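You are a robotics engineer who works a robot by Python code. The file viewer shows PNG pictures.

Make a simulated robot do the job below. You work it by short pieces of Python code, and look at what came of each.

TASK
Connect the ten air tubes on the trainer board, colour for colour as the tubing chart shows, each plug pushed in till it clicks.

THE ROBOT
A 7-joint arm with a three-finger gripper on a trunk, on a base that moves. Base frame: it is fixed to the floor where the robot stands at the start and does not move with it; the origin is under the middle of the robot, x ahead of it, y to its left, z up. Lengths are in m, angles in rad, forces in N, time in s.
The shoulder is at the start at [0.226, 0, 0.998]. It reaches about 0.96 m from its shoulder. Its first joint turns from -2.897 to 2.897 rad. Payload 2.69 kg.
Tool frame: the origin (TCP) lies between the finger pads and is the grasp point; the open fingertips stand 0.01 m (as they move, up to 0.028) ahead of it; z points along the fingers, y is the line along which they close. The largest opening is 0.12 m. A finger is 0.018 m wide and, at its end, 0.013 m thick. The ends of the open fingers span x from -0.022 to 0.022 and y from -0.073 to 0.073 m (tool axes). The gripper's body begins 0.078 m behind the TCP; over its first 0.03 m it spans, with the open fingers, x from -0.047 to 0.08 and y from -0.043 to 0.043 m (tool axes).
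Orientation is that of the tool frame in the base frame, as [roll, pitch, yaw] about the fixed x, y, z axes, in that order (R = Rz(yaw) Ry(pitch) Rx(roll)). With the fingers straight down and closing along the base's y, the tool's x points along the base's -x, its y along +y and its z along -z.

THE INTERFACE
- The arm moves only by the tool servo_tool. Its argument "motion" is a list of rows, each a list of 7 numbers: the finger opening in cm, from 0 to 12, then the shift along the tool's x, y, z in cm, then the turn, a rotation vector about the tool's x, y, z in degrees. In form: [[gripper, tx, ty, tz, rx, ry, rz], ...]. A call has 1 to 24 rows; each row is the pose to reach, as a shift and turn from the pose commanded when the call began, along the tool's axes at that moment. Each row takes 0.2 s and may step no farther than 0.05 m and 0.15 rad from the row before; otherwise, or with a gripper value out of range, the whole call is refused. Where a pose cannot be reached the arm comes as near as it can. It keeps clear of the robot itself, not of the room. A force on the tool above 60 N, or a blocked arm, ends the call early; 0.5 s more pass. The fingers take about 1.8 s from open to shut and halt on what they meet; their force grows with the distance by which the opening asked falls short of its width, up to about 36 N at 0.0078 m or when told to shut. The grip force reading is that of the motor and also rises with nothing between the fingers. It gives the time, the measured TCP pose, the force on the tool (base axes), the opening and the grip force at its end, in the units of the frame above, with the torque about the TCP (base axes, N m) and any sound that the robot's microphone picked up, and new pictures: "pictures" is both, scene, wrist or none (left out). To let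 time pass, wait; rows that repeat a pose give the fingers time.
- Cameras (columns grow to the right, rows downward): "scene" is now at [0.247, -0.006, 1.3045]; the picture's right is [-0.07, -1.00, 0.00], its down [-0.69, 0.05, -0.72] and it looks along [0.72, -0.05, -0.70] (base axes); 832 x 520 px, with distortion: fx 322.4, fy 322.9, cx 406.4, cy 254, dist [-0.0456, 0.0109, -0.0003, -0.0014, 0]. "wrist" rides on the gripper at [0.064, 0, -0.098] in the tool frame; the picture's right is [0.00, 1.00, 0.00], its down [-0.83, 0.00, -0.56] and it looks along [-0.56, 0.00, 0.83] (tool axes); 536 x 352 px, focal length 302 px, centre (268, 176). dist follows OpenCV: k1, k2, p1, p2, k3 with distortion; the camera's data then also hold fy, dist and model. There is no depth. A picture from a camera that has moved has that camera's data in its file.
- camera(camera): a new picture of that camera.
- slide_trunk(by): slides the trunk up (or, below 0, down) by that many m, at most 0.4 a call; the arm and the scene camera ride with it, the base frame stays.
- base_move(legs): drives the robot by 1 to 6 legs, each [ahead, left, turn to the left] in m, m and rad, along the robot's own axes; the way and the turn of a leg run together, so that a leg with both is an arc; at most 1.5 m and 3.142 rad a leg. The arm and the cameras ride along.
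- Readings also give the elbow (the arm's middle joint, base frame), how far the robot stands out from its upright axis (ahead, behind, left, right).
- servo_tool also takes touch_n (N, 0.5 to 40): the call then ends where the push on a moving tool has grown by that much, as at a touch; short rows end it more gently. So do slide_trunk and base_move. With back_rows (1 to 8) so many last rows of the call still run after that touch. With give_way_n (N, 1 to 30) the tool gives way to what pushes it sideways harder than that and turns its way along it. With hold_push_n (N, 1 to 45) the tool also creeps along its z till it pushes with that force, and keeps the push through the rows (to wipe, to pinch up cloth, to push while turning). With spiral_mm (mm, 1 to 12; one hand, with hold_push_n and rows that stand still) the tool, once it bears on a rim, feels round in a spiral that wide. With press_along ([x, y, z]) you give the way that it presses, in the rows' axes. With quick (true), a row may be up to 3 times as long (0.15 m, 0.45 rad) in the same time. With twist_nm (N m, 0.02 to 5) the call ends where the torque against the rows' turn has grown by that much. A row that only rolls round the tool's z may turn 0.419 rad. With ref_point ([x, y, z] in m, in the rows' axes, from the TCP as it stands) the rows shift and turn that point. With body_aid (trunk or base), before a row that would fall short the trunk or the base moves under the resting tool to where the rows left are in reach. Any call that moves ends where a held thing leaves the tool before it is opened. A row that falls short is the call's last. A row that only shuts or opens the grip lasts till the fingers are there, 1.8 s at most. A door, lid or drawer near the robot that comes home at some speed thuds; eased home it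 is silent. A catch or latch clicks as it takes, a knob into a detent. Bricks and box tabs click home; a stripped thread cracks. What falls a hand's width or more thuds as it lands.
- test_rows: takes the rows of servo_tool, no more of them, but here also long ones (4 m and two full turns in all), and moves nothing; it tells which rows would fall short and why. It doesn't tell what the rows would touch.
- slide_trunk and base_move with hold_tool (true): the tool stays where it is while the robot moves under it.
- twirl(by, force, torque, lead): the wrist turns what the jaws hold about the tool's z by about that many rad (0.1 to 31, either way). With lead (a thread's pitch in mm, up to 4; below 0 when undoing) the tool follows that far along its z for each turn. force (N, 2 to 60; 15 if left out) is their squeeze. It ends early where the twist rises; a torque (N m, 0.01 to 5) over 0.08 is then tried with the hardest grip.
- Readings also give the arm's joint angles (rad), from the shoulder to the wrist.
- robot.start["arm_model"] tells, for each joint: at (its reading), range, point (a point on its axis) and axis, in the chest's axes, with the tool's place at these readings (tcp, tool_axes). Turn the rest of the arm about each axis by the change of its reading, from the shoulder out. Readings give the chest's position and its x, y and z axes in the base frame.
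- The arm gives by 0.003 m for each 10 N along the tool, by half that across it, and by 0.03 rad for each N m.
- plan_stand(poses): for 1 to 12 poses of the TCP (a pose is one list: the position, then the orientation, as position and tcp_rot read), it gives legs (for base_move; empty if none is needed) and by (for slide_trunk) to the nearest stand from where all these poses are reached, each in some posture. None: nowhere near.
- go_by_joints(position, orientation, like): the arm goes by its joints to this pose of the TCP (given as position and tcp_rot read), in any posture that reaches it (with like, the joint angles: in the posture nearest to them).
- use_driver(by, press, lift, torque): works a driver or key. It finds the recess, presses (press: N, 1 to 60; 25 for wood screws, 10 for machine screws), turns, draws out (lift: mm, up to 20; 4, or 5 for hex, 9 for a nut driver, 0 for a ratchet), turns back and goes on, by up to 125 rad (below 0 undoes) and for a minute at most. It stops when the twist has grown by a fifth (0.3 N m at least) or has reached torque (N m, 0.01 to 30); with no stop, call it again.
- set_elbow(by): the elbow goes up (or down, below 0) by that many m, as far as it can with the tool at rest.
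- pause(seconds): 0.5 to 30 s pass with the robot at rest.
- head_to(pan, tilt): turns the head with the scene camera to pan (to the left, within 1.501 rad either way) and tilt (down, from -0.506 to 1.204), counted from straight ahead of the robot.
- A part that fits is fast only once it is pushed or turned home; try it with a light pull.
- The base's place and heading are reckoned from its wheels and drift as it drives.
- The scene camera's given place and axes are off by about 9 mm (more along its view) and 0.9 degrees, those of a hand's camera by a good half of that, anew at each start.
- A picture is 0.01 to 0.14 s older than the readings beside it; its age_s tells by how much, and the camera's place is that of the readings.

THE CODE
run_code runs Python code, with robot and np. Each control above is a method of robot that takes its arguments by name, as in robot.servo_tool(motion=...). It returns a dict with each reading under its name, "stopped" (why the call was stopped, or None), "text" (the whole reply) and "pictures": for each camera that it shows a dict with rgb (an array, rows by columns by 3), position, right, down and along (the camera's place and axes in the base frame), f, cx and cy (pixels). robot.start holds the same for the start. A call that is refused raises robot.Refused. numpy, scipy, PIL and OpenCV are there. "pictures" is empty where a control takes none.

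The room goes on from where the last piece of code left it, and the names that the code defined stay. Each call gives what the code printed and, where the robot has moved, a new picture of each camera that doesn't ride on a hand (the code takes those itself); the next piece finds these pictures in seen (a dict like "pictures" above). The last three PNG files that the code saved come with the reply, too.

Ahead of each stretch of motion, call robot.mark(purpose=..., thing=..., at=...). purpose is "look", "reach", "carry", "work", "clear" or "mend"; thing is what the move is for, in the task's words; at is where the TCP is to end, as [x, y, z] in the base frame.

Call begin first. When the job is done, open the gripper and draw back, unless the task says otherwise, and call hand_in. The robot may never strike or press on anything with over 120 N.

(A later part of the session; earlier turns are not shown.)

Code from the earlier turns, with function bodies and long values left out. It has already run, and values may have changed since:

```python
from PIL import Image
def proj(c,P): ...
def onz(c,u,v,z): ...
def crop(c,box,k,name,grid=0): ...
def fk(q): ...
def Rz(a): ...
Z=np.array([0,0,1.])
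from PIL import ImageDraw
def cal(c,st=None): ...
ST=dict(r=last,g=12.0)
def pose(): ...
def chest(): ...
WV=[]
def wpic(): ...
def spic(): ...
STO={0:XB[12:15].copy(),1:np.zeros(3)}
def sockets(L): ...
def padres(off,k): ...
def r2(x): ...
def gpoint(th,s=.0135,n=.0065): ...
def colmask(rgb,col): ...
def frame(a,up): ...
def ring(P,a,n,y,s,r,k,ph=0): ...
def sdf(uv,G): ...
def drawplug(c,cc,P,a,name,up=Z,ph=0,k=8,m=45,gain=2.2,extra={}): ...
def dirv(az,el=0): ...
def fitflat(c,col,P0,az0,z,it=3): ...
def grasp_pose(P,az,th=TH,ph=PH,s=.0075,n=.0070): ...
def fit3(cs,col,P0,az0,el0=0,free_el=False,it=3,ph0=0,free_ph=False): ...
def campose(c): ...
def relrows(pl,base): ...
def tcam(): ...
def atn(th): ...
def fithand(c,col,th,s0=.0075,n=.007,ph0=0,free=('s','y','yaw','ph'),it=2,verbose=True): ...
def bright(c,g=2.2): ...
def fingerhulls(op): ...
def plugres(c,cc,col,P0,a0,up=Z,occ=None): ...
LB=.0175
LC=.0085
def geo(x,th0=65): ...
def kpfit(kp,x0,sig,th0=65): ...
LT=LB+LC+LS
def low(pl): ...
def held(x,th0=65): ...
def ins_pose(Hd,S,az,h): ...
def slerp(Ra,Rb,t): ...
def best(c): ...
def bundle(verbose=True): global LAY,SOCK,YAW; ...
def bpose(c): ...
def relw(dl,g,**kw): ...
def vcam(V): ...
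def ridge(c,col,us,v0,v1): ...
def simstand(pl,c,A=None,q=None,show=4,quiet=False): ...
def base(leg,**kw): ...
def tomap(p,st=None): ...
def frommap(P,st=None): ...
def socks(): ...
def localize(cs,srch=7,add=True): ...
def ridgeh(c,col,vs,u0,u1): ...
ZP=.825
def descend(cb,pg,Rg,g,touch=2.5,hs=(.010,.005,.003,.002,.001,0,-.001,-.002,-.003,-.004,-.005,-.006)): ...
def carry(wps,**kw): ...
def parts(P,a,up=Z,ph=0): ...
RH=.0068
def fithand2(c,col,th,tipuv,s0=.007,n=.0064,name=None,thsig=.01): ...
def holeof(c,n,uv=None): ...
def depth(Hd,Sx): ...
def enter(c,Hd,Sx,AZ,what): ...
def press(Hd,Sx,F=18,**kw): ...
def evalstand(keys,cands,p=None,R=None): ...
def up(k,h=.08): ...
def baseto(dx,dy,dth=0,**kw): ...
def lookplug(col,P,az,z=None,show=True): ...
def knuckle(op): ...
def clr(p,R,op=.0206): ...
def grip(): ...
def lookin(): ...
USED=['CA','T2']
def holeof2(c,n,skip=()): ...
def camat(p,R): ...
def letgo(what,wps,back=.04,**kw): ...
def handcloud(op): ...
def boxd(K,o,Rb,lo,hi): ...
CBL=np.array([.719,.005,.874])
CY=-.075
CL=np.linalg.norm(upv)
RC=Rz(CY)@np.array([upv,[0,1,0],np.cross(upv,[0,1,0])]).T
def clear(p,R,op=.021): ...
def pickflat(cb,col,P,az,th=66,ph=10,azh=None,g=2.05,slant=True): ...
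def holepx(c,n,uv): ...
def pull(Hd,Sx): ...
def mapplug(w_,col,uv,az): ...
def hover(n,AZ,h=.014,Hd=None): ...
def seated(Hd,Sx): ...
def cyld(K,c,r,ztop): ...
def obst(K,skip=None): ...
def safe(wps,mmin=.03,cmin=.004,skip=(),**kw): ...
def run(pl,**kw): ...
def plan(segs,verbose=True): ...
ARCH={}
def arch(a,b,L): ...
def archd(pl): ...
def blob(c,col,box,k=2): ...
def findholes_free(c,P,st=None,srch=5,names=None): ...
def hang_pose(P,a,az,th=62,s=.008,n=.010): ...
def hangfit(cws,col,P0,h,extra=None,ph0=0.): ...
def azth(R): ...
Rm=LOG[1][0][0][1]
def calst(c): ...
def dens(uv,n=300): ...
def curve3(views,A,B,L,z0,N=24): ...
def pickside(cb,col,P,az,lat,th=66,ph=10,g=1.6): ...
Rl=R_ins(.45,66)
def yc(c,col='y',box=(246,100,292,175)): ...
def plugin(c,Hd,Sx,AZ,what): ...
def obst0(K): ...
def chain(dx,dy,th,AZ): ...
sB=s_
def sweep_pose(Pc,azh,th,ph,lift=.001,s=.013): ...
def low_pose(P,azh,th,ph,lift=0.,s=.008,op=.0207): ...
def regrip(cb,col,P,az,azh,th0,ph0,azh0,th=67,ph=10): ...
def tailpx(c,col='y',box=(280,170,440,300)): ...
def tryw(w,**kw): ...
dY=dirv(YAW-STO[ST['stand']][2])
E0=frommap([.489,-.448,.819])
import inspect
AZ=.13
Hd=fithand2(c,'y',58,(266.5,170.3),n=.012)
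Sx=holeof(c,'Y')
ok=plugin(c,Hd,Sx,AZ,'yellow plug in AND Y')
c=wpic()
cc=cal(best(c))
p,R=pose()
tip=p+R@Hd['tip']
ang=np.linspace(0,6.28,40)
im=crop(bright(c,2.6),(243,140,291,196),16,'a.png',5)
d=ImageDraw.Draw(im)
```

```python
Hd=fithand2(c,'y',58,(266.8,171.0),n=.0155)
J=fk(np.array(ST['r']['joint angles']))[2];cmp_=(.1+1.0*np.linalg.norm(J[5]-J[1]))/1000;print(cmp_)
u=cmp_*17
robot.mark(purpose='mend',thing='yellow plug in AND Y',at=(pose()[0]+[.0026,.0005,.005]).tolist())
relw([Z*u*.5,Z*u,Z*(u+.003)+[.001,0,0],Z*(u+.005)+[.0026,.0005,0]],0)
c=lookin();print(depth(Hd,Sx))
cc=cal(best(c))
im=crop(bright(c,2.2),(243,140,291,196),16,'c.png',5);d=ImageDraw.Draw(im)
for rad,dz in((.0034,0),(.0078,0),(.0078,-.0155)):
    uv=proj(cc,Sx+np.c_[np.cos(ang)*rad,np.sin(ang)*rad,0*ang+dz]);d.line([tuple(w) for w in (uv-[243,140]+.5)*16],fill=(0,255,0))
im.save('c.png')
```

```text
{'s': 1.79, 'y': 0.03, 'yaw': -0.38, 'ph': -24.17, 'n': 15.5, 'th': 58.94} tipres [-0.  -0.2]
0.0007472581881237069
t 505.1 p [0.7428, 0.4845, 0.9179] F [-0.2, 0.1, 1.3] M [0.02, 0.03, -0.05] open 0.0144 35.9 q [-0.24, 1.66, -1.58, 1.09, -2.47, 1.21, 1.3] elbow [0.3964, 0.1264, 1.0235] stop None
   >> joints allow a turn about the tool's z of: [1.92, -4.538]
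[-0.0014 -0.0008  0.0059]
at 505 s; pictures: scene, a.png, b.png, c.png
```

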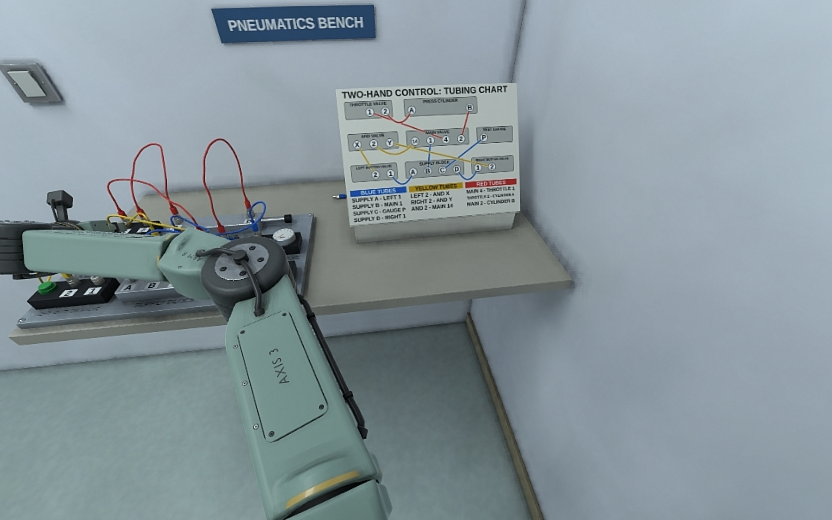

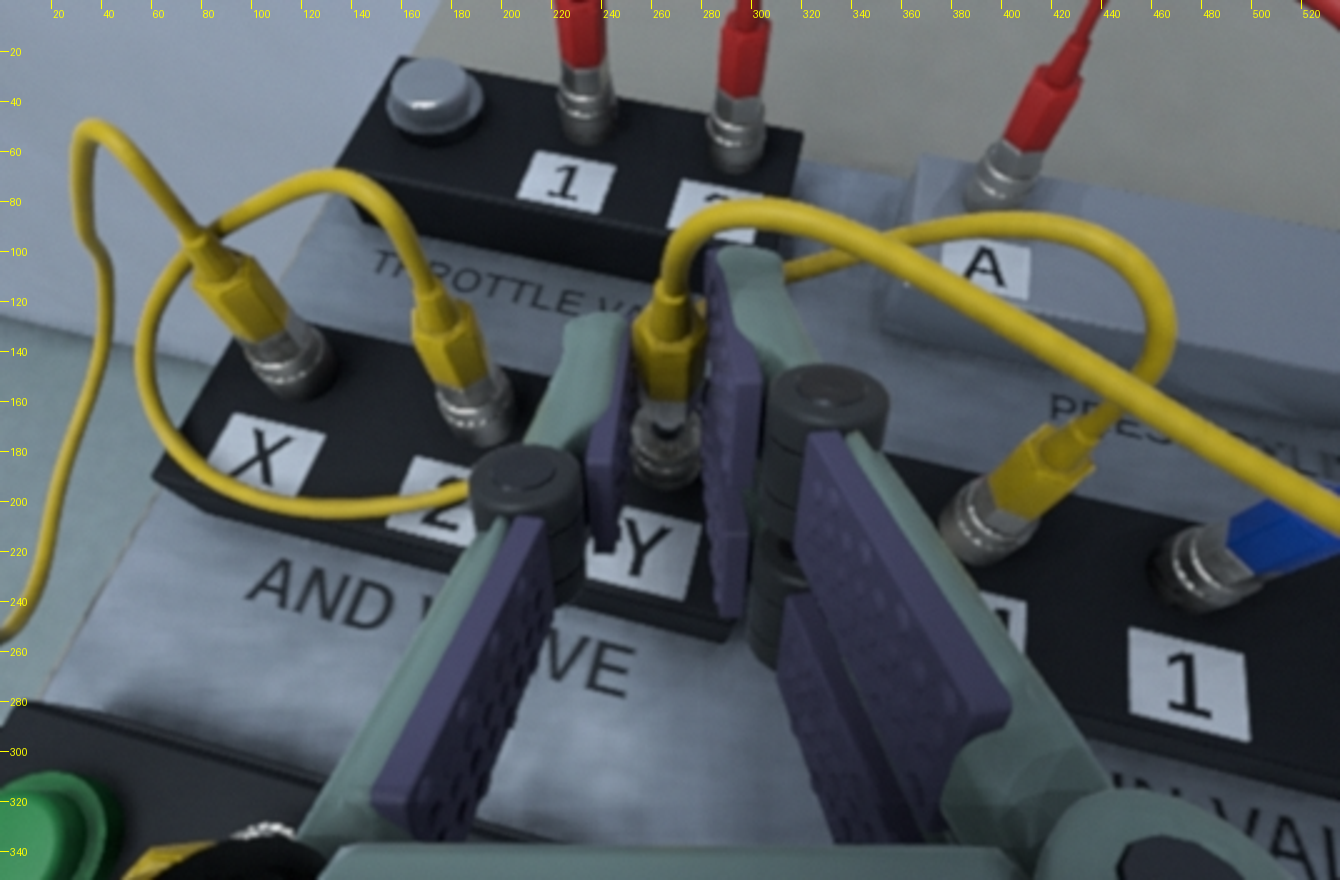

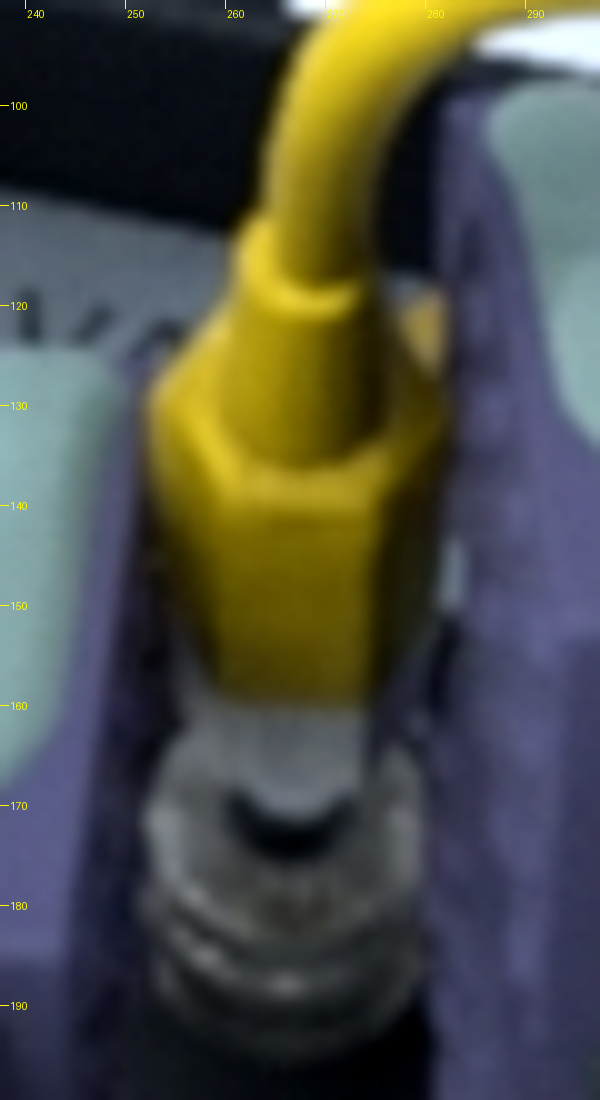

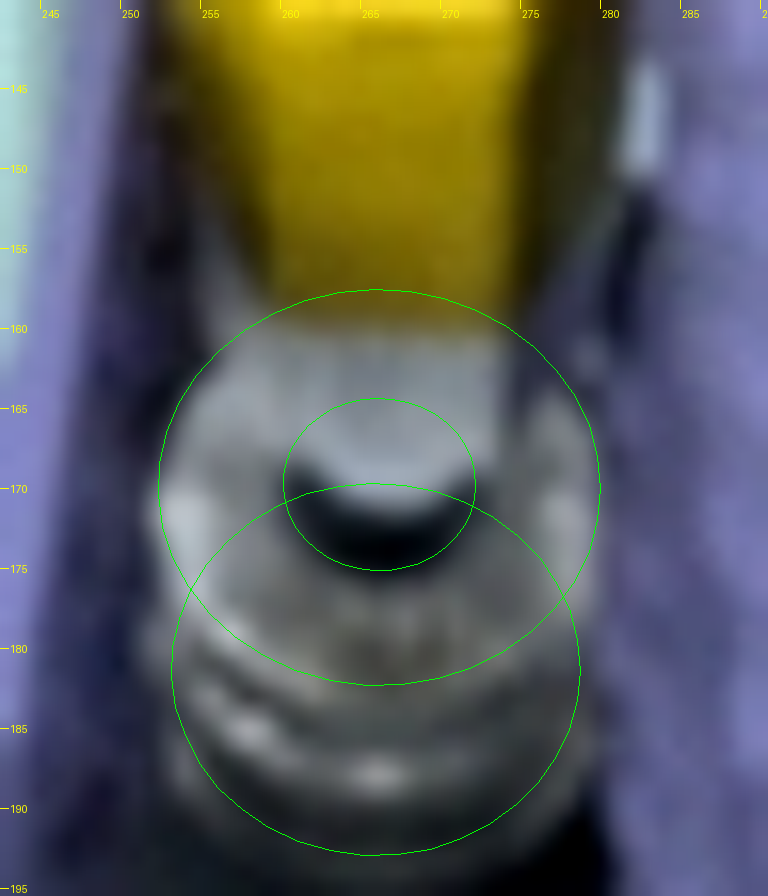

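```python
Sx=holepx(c,'Y',(266.3,170.7))
ok=plugin(c,Hd,Sx,AZ,'yellow plug in AND Y')
if ok: print(seated(Hd,Sx))
```

```text
map px [264.6 171.2] d [ 0.0005 -0.0009  0.    ]
t 507.9 p [0.7445, 0.485, 0.9079] F [0.0, -0.4, 0.7] M [0.08, -0.04, 0.03] open 0.0144 35.2 q [-0.24, 1.65, -1.59, 1.08, -2.47, 1.2, 1.3] elbow [0.3974, 0.1288, 1.0179] stop stopped in row 11: the force on the tool changed by as much as was asked; the commanded pose now lies on the row's line, as far along as the tool got
   >> joints allow a turn about the tool's z of: [1.92, -4.538]
   >> stopped in row 11: the force on the tool changed by as much as was asked; the commanded pose now lies on the row's line, as far along as the tool got
tip [ 0.0004 -0.0002 -0.0043]
t 509.1 p [0.7429, 0.4848, 0.9039] F [-0.8, -0.2, 15.1] M [0.01, -0.33, -0.02] open 0.0144 35.7 q [-0.24, 1.64, -1.6, 1.09, -2.5, 1.19, 1.32] elbow [0.3968, 0.1276, 1.017] stop None
   >> mean force: [-1.49, -0.59, 9.74]
   >> joints allow a turn about the tool's z of: [1.92, -4.538]
tip [-0.0005 -0.0002 -0.0079]
NO SNAP
at 509 s; pictures: scene, a.png, b.png
```

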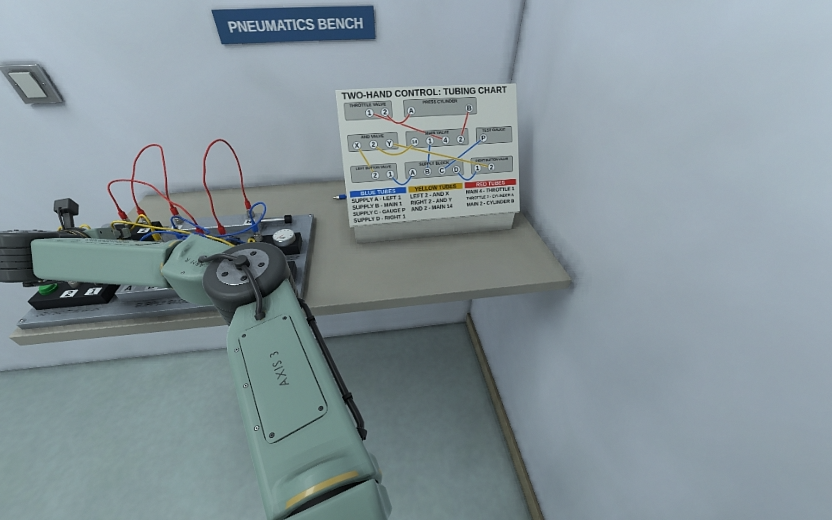

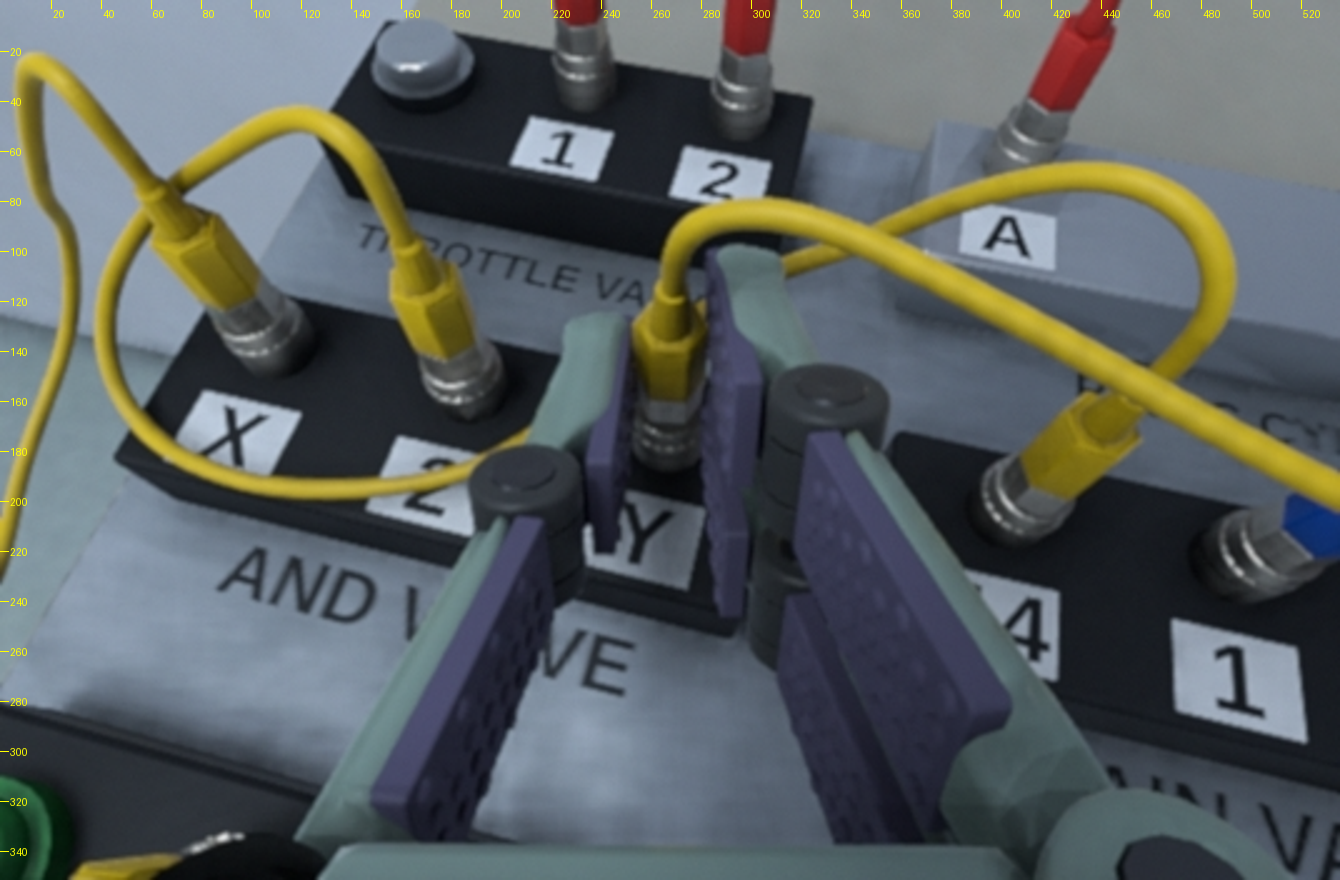

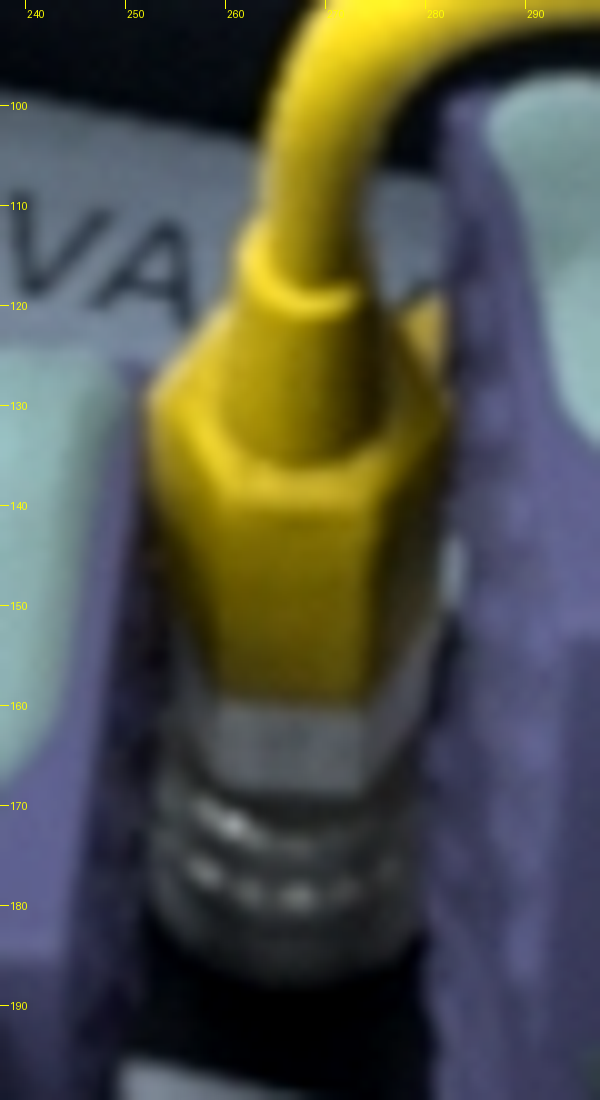

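```python
robot.mark(purpose='work',thing='yellow plug in AND Y',at=(pose()[0]-Z*.003).tolist())
r=press(Hd,Sx,F=22)
if 'snap' in r['text'] or 'click' in r['text']:
    pull(Hd,Sx);print(seated(Hd,Sx))
else: c=lookin()
```

```text
t 510.2 p [0.7439, 0.4841, 0.9029] F [-1.5, -1.8, 20.1] M [-0.01, -0.34, -0.05] open 0.0144 35.9 q [-0.24, 1.63, -1.6, 1.09, -2.5, 1.19, 1.33] elbow [0.3956, 0.1298, 1.0138] stop None
   >> mean force: [-1.35, -2.09, 19.38]
   >> joints allow a turn about the tool's z of: [1.92, -4.538]
tip [ 0.0007 -0.001  -0.0088]
at 510 s; pictures: scene, a.png, b.png
```

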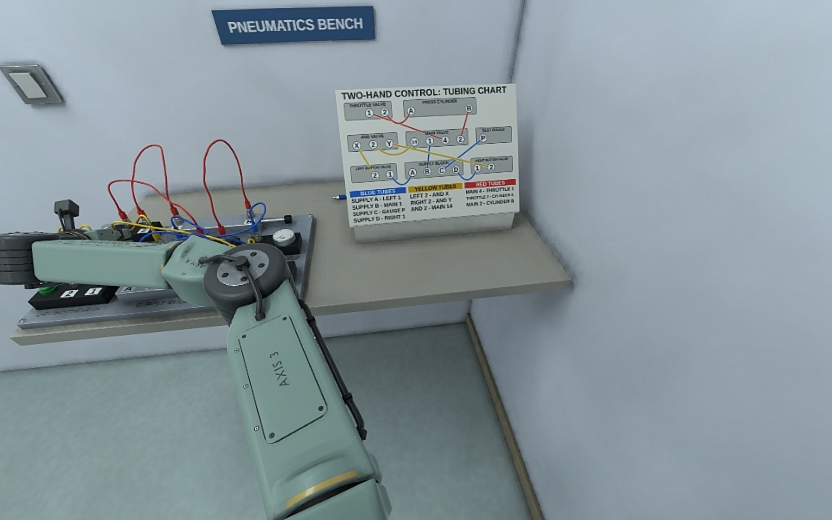

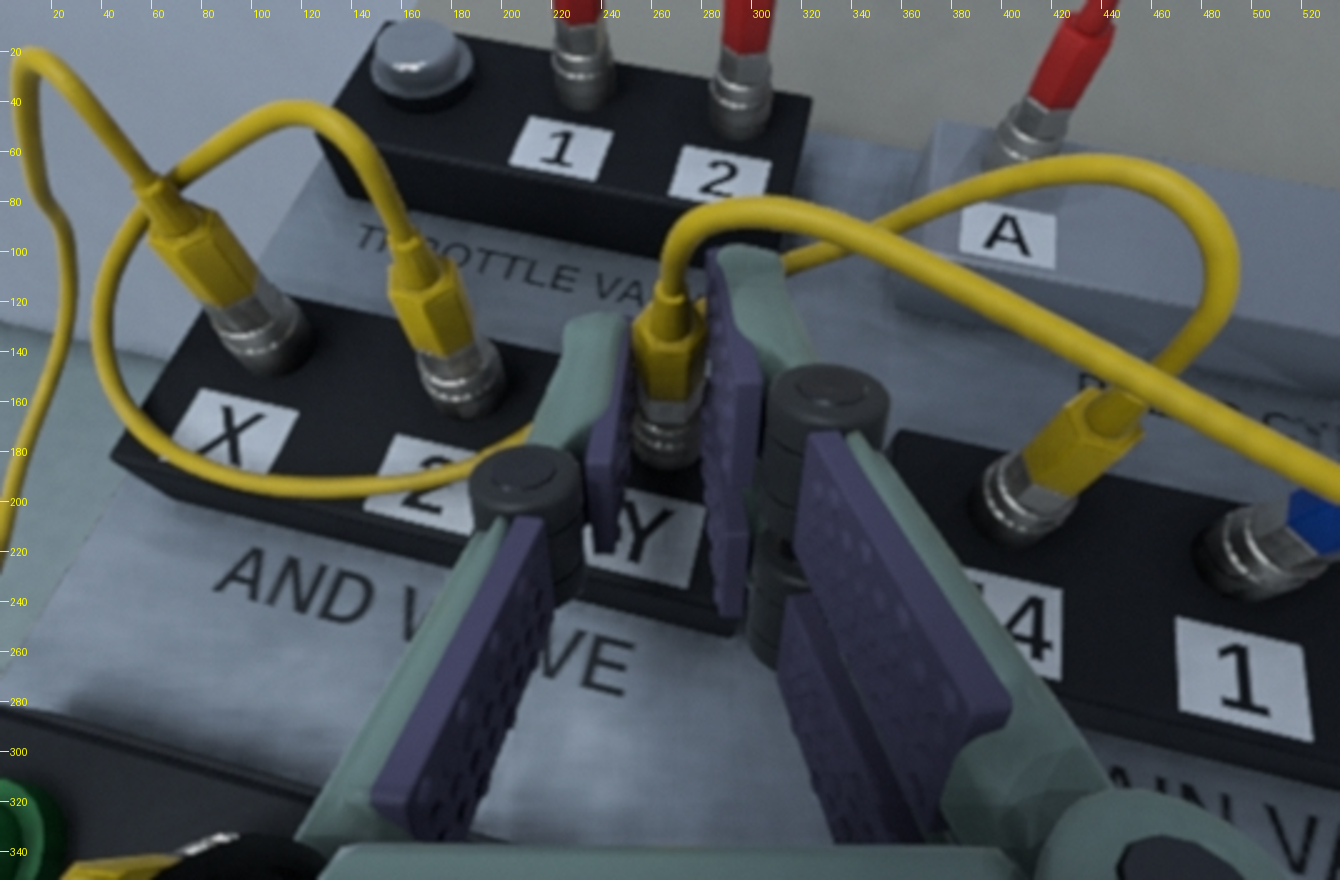

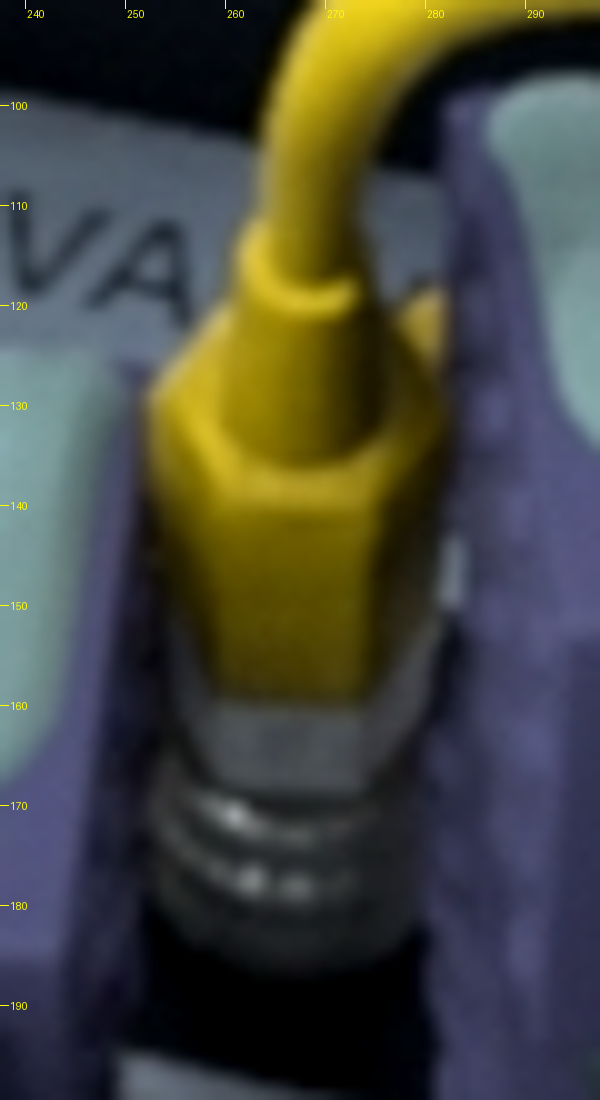

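```python
r=press(Hd,Sx,F=29)
if 'snap' in r['text'] or 'click' in r['text']:
    pull(Hd,Sx);print(seated(Hd,Sx))
else: c=lookin()
```

```text
t 511.6 p [0.7445, 0.4835, 0.8994] F [-0.2, -3.1, 27.5] M [-0.04, -0.56, -0.06] open 0.0144 35.6 q [-0.24, 1.63, -1.6, 1.1, -2.52, 1.19, 1.34] elbow [0.3941, 0.1275, 1.0114] stop None
   >> mean force: [-1.16, -2.67, 25.9]
   >> joints allow a turn about the tool's z of: [1.92, -4.538]
   >> heard: snap
tip [ 0.0016 -0.0015 -0.0121]
t 512.4 p [0.744, 0.4853, 0.9021] F [-5.4, -3.3, -6.6] M [0.07, 0.21, -0.08] open 0.0144 36.0 q [-0.25, 1.64, -1.58, 1.07, -2.46, 1.2, 1.29] elbow [0.397, 0.1302, 1.0173] stop None
   >> mean force: [-5.35, -2.41, -5.85]
   >> joints allow a turn about the tool's z of: [1.92, -4.538]
tip [-0.0005  0.     -0.0104]
seat -0.0104 pull -5.85
True
at 512 s; pictures: scene, c.png
```

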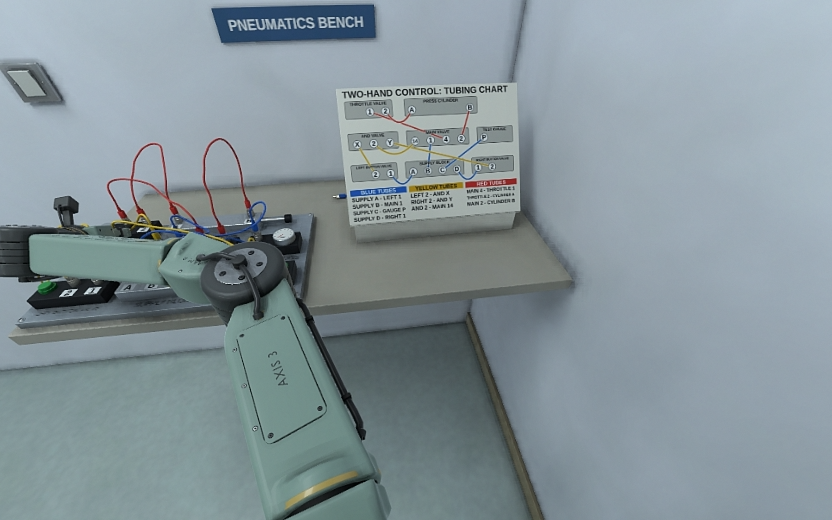

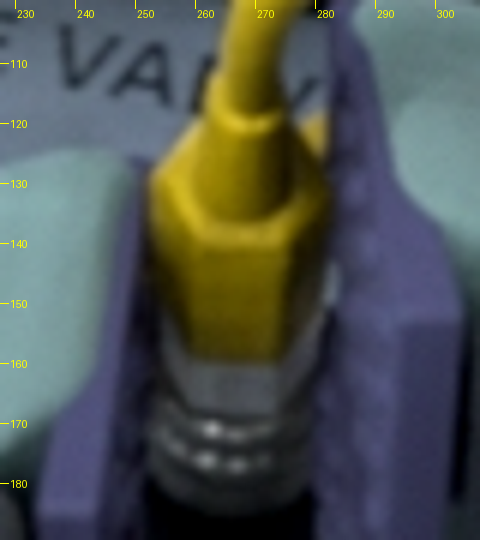

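```python
USED.append('Y')
print('Rm',Rm.round(3),'\nRl',Rl.round(3),E0,dY,ST.keys(),STO)
print(ST['r']['text'])
```

```text
Rm [[ 0.494  0.541  0.68 ]
 [ 0.438 -0.831  0.342]
 [ 0.751  0.129 -0.648]] 
Rl [[ 0.366  0.435  0.823]
 [ 0.177 -0.9    0.397]
 [ 0.914  0.    -0.407]] [ 0.4788 -0.4566  0.819 ] [ 0.9945 -0.1049  0.    ] dict_keys(['r', 'g', 'stand', 'skip']) {0: array([ 0.0025,  0.0006, -0.0046]), 1: array([0., 0., 0.]), 2: array([0.0006, 0.0004, 0.0013]), 3: array([ 0.0004,  0.0035, -0.0011]), 4: array([0.0007, 0.0037, 0.0025]), 5: array([0.0002, 0.0041, 0.0041]), 6: array([-0.0011,  0.0053,  0.0056]), 7: array([-0.0004,  0.0069,  0.007 ]), 8: array([-0.0002,  0.0081,  0.0087]), 9: array([0.0017, 0.0094, 0.0088]), 10: array([0.0001, 0.0105, 0.0083]), 11: array([0.0012, 0.0102, 0.0086]), 12: array([-0.0008,  0.0086,  0.0118]), 13: array([0.0009, 0.0111, 0.0115])}
clock: 512.4
position: [0.744, 0.4853, 0.9021]
tcp_rot: [3.129, -1.014, 0.138]
ft_force: [-5.4, -3.3, -6.6]
mean force: [-5.35, -2.41, -5.85]
wrist_torque: [0.07, 0.21, -0.08]
opening: 0.0144
finger_force: 36.0
joint angles: [-0.246, 1.641, -1.583, 1.07, -2.461, 1.201, 1.29]
elbow: [0.397, 0.1302, 1.0173]
joints allow a turn about the tool's z of: [1.92, -4.538]
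trunk travel left (down, up): [-0.569, 0.044]
robot x, y, heading: [-0.1788, 0.0543, -0.074]
stands out: [0.925, 0.306, 0.531, 0.306]
chest position: [-0.0517, 0.0448, 0.9914]
chest axes: [[0.997, -0.0774, -0.0003], [0.0774, 0.997, -0.0002], [0.0004, 0.0002, 1.0]]
head pan, tilt: [-0.15, 0.7]
at 512 s; pictures: none, as the robot has not moved
```

```python
PB2m=np.array([.949,.0003,ZP])
L=[]
for i,cq in enumerate(WV):
    try:
        cc=calst(cq);v=PB2m-cc['position'];dep=v@cc['along']
        if dep>.05:
            uv=proj(cc,PB2m)[0]
            if 10<uv[0]<526 and 10<uv[1]<340: L.append((i,cq['stand'],round(float(np.linalg.norm(v)),2),uv.round().tolist(),cc['position'].round(2).tolist()))
    except Exception as e: pass
for l in L[-40:]: print(l)
crop(bright(sB,1.3),(200,60,620,360),3.2,'a.png',20)
```

```text
(0, 1, 0.6, [251.0, 248.0], [0.64, 0.43, 1.1])
(1, 1, 0.26, [354.0, 129.0], [0.91, 0.21, 0.97])
(2, 1, 0.24, [359.0, 167.0], [0.89, 0.21, 0.93])
(3, 1, 0.23, [360.0, 186.0], [0.9, 0.2, 0.92])
(4, 1, 0.23, [362.0, 186.0], [0.9, 0.2, 0.92])
(5, 1, 0.25, [344.0, 144.0], [0.9, 0.21, 0.96])
(30, 3, 0.4, [496.0, 53.0], [0.69, 0.2, 1.06])
(48, 4, 0.35, [431.0, 259.0], [0.84, 0.16, 1.12])
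(49, 4, 0.27, [255.0, 210.0], [0.95, 0.24, 0.94])
(50, 4, 0.26, [266.0, 233.0], [0.95, 0.24, 0.92])
(51, 4, 0.26, [266.0, 233.0], [0.95, 0.24, 0.92])
(52, 4, 0.51, [326.0, 277.0], [0.8, 0.04, 1.32])
(53, 4, 0.51, [326.0, 277.0], [0.8, 0.04, 1.32])
(66, 6, 0.33, [388.0, 276.0], [0.88, 0.14, 1.12])
(67, 6, 0.23, [199.0, 195.0], [1.0, 0.2, 0.94])
(68, 6, 0.23, [195.0, 213.0], [1.0, 0.2, 0.92])
(69, 6, 0.23, [195.0, 213.0], [1.0, 0.2, 0.92])
(70, 6, 0.22, [198.0, 220.0], [1.0, 0.19, 0.92])
(71, 6, 0.22, [199.0, 220.0], [1.0, 0.19, 0.92])
(100, 9, 0.66, [356.0, 135.0], [0.5, -0.01, 1.31])
(112, 9, 0.42, [488.0, 38.0], [0.64, 0.2, 1.03])
(113, 9, 0.41, [502.0, 15.0], [0.64, 0.2, 1.01])
(146, 13, 0.63, [300.0, 82.0], [0.52, -0.09, 1.28])
at 512 s; pictures: a.png
```

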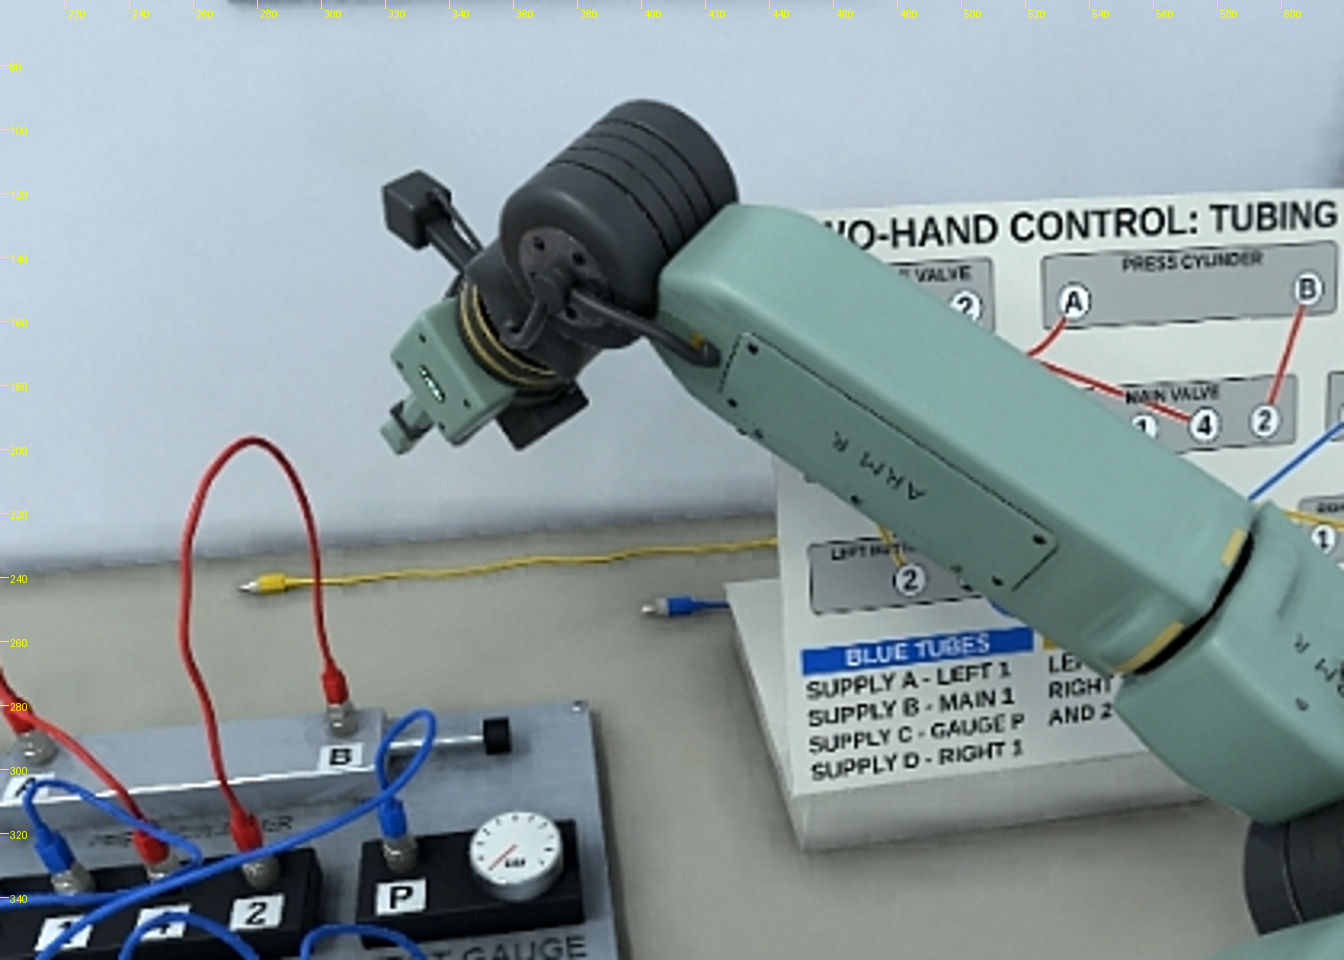

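```python
ims=[bright(WV[i],1.4) for i in (66,67,48,52)]
ims=[x['rgb'] if isinstance(x,dict) else x for x in ims]
Image.fromarray(np.vstack([np.hstack(ims[:2]),np.hstack(ims[2:])])).resize((1608,1056),Image.BICUBIC).save('a.png')
def drawarm(c,name,box,k):
    r=c['r'];q=np.array(r['joint angles']);c0=np.array(r['chest position']);A0=np.array(r['chest axes']).T
    J=fk(q)[2]@A0.T+c0;cc=cal(c);im=crop(bright(c,1.3),box,k,name,20);d=ImageDraw.Draw(im)
    for P_,rad in [(J[5],.06),(J[3],.06)]+[(J[3]+(J[5]-J[3])*t,.04) for t in(.25,.5,.75)]:
        uv=(proj(cc,P_)[0]-box[:2]+.5)*k;rr=rad*322/((P_-cc['position'])@cc['along'])*k
        d.ellipse([uv[0]-rr,uv[1]-rr,uv[0]+rr,uv[1]+rr],outline=(255,0,255));d.ellipse([uv[0]-2,uv[1]-2,uv[0]+2,uv[1]+2],outline=(255,255,0))
    im.save(name);print(J.round(3),np.linalg.norm(J[5]-J[3]),np.linalg.norm(J[3]-J[1]),np.linalg.norm(J[5]-np.array(r['position'])))
drawarm(sB,'b.png',(280,60,780,400),2.8)
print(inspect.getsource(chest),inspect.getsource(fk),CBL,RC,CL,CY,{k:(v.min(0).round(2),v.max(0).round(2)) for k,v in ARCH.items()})
```

```text
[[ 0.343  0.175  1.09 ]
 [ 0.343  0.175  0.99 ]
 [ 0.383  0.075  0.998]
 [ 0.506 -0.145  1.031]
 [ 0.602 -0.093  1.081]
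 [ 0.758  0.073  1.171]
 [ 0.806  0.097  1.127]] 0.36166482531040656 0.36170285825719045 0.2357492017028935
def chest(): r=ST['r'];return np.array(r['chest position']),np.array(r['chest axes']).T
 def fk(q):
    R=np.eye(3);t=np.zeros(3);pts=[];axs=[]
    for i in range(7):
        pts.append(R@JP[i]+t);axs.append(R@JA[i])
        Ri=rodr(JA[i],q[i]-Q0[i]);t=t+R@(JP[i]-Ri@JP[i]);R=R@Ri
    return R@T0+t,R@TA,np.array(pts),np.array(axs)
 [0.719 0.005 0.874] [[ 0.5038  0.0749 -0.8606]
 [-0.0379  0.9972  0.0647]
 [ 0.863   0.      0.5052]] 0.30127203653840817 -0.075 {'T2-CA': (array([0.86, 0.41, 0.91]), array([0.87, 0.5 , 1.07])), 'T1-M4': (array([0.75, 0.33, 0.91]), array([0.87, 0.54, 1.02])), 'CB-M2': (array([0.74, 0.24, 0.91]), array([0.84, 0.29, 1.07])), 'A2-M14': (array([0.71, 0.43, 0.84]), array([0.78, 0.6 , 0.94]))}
at 512 s; pictures: a.png, b.png
```

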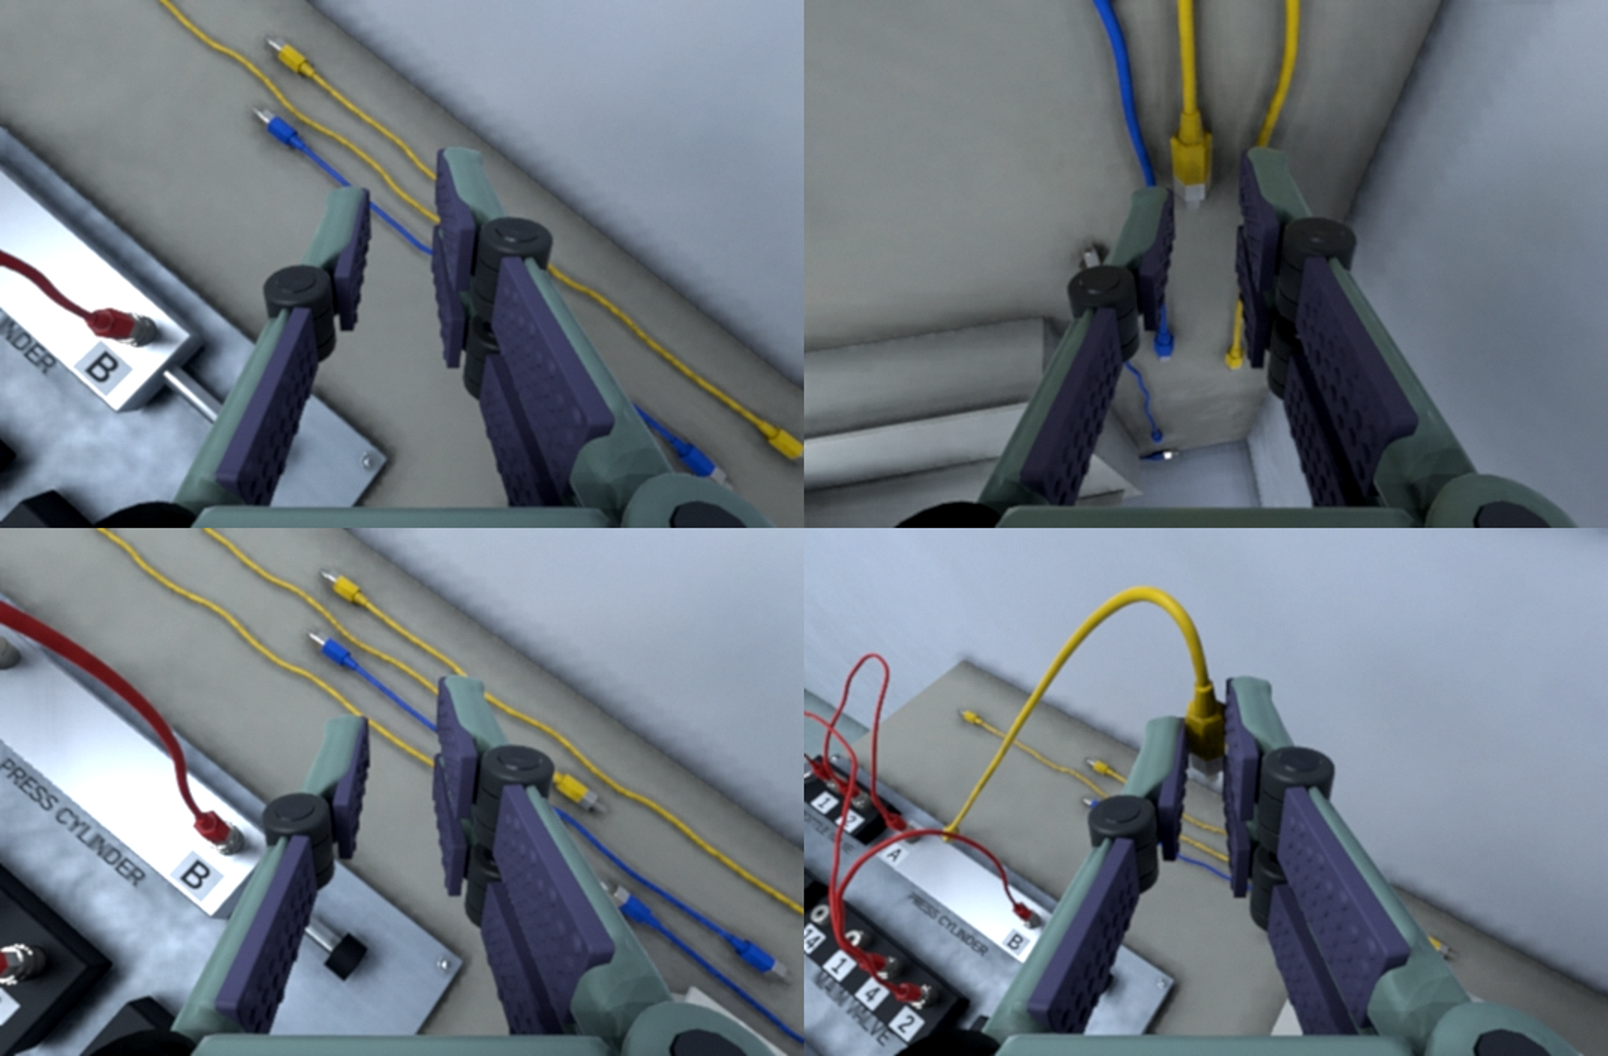

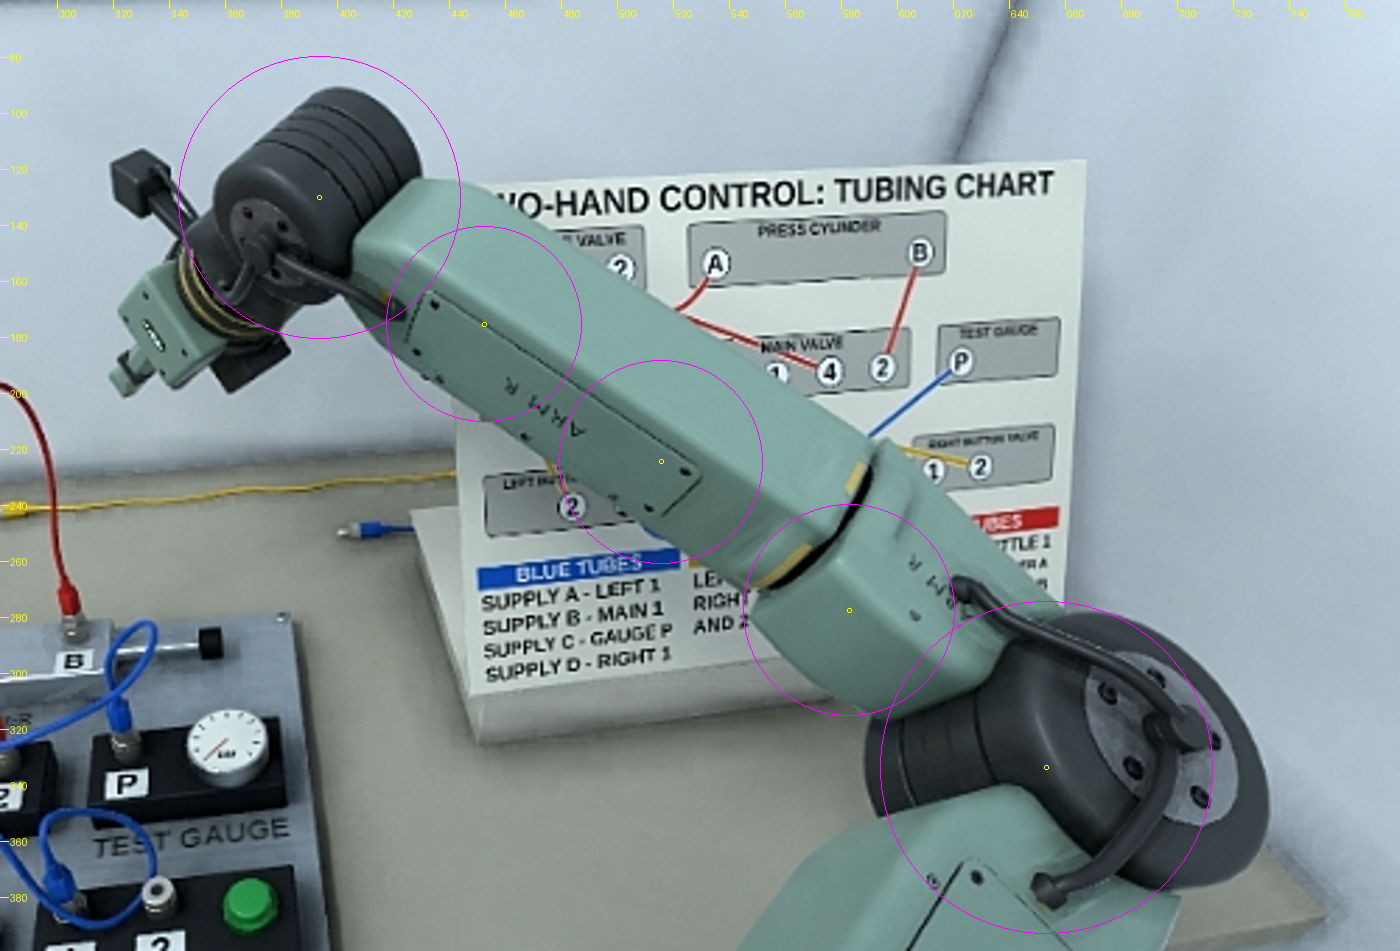

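```python
def boxedges(o,Rb,lo,hi):
    V=[np.array(o)+Rb@np.array([(lo,hi)[i][0],(lo,hi)[j][1],(lo,hi)[k][2]]) for i in(0,1) for j in(0,1) for k in(0,1)]
    return [(V[a],V[b]) for a in range(8) for b in range(a+1,8) if bin(a^b).count('1')==1]
ED=boxedges(CBL,RC,[0,-.425,-.005],[CL,0,0])+boxedges([.720,-.008,.819],Rz(CY),[0,-.40,0],[.205,0,.045])
def overlay(c,k=2.5,g=1.5):
    cc=calst(c);im=crop(bright(c,g),(0,0,c['rgb'].shape[1],c['rgb'].shape[0]),k,'t.png',20);d=ImageDraw.Draw(im)
    for a_,b_ in ED:
        X=a_+(b_-a_)*np.linspace(0,1,30)[:,None];X=X[(X-cc['position'])@cc['along']>.03]
        if len(X)>1: d.line([tuple(w) for w in (proj(cc,X)+.5)*k],fill=(0,255,0))
    uv=(proj(cc,PB2m)[0]+.5)*k;d.ellipse([uv[0]-4,uv[1]-4,uv[0]+4,uv[1]+4],outline=(255,0,255))
    return im
overlay(WV[67]).save('a.png');overlay(WV[49]).save('b.png');overlay(WV[1]).save('c.png')
```

```text
at 512 s; pictures: b.png, t.png, c.png
```

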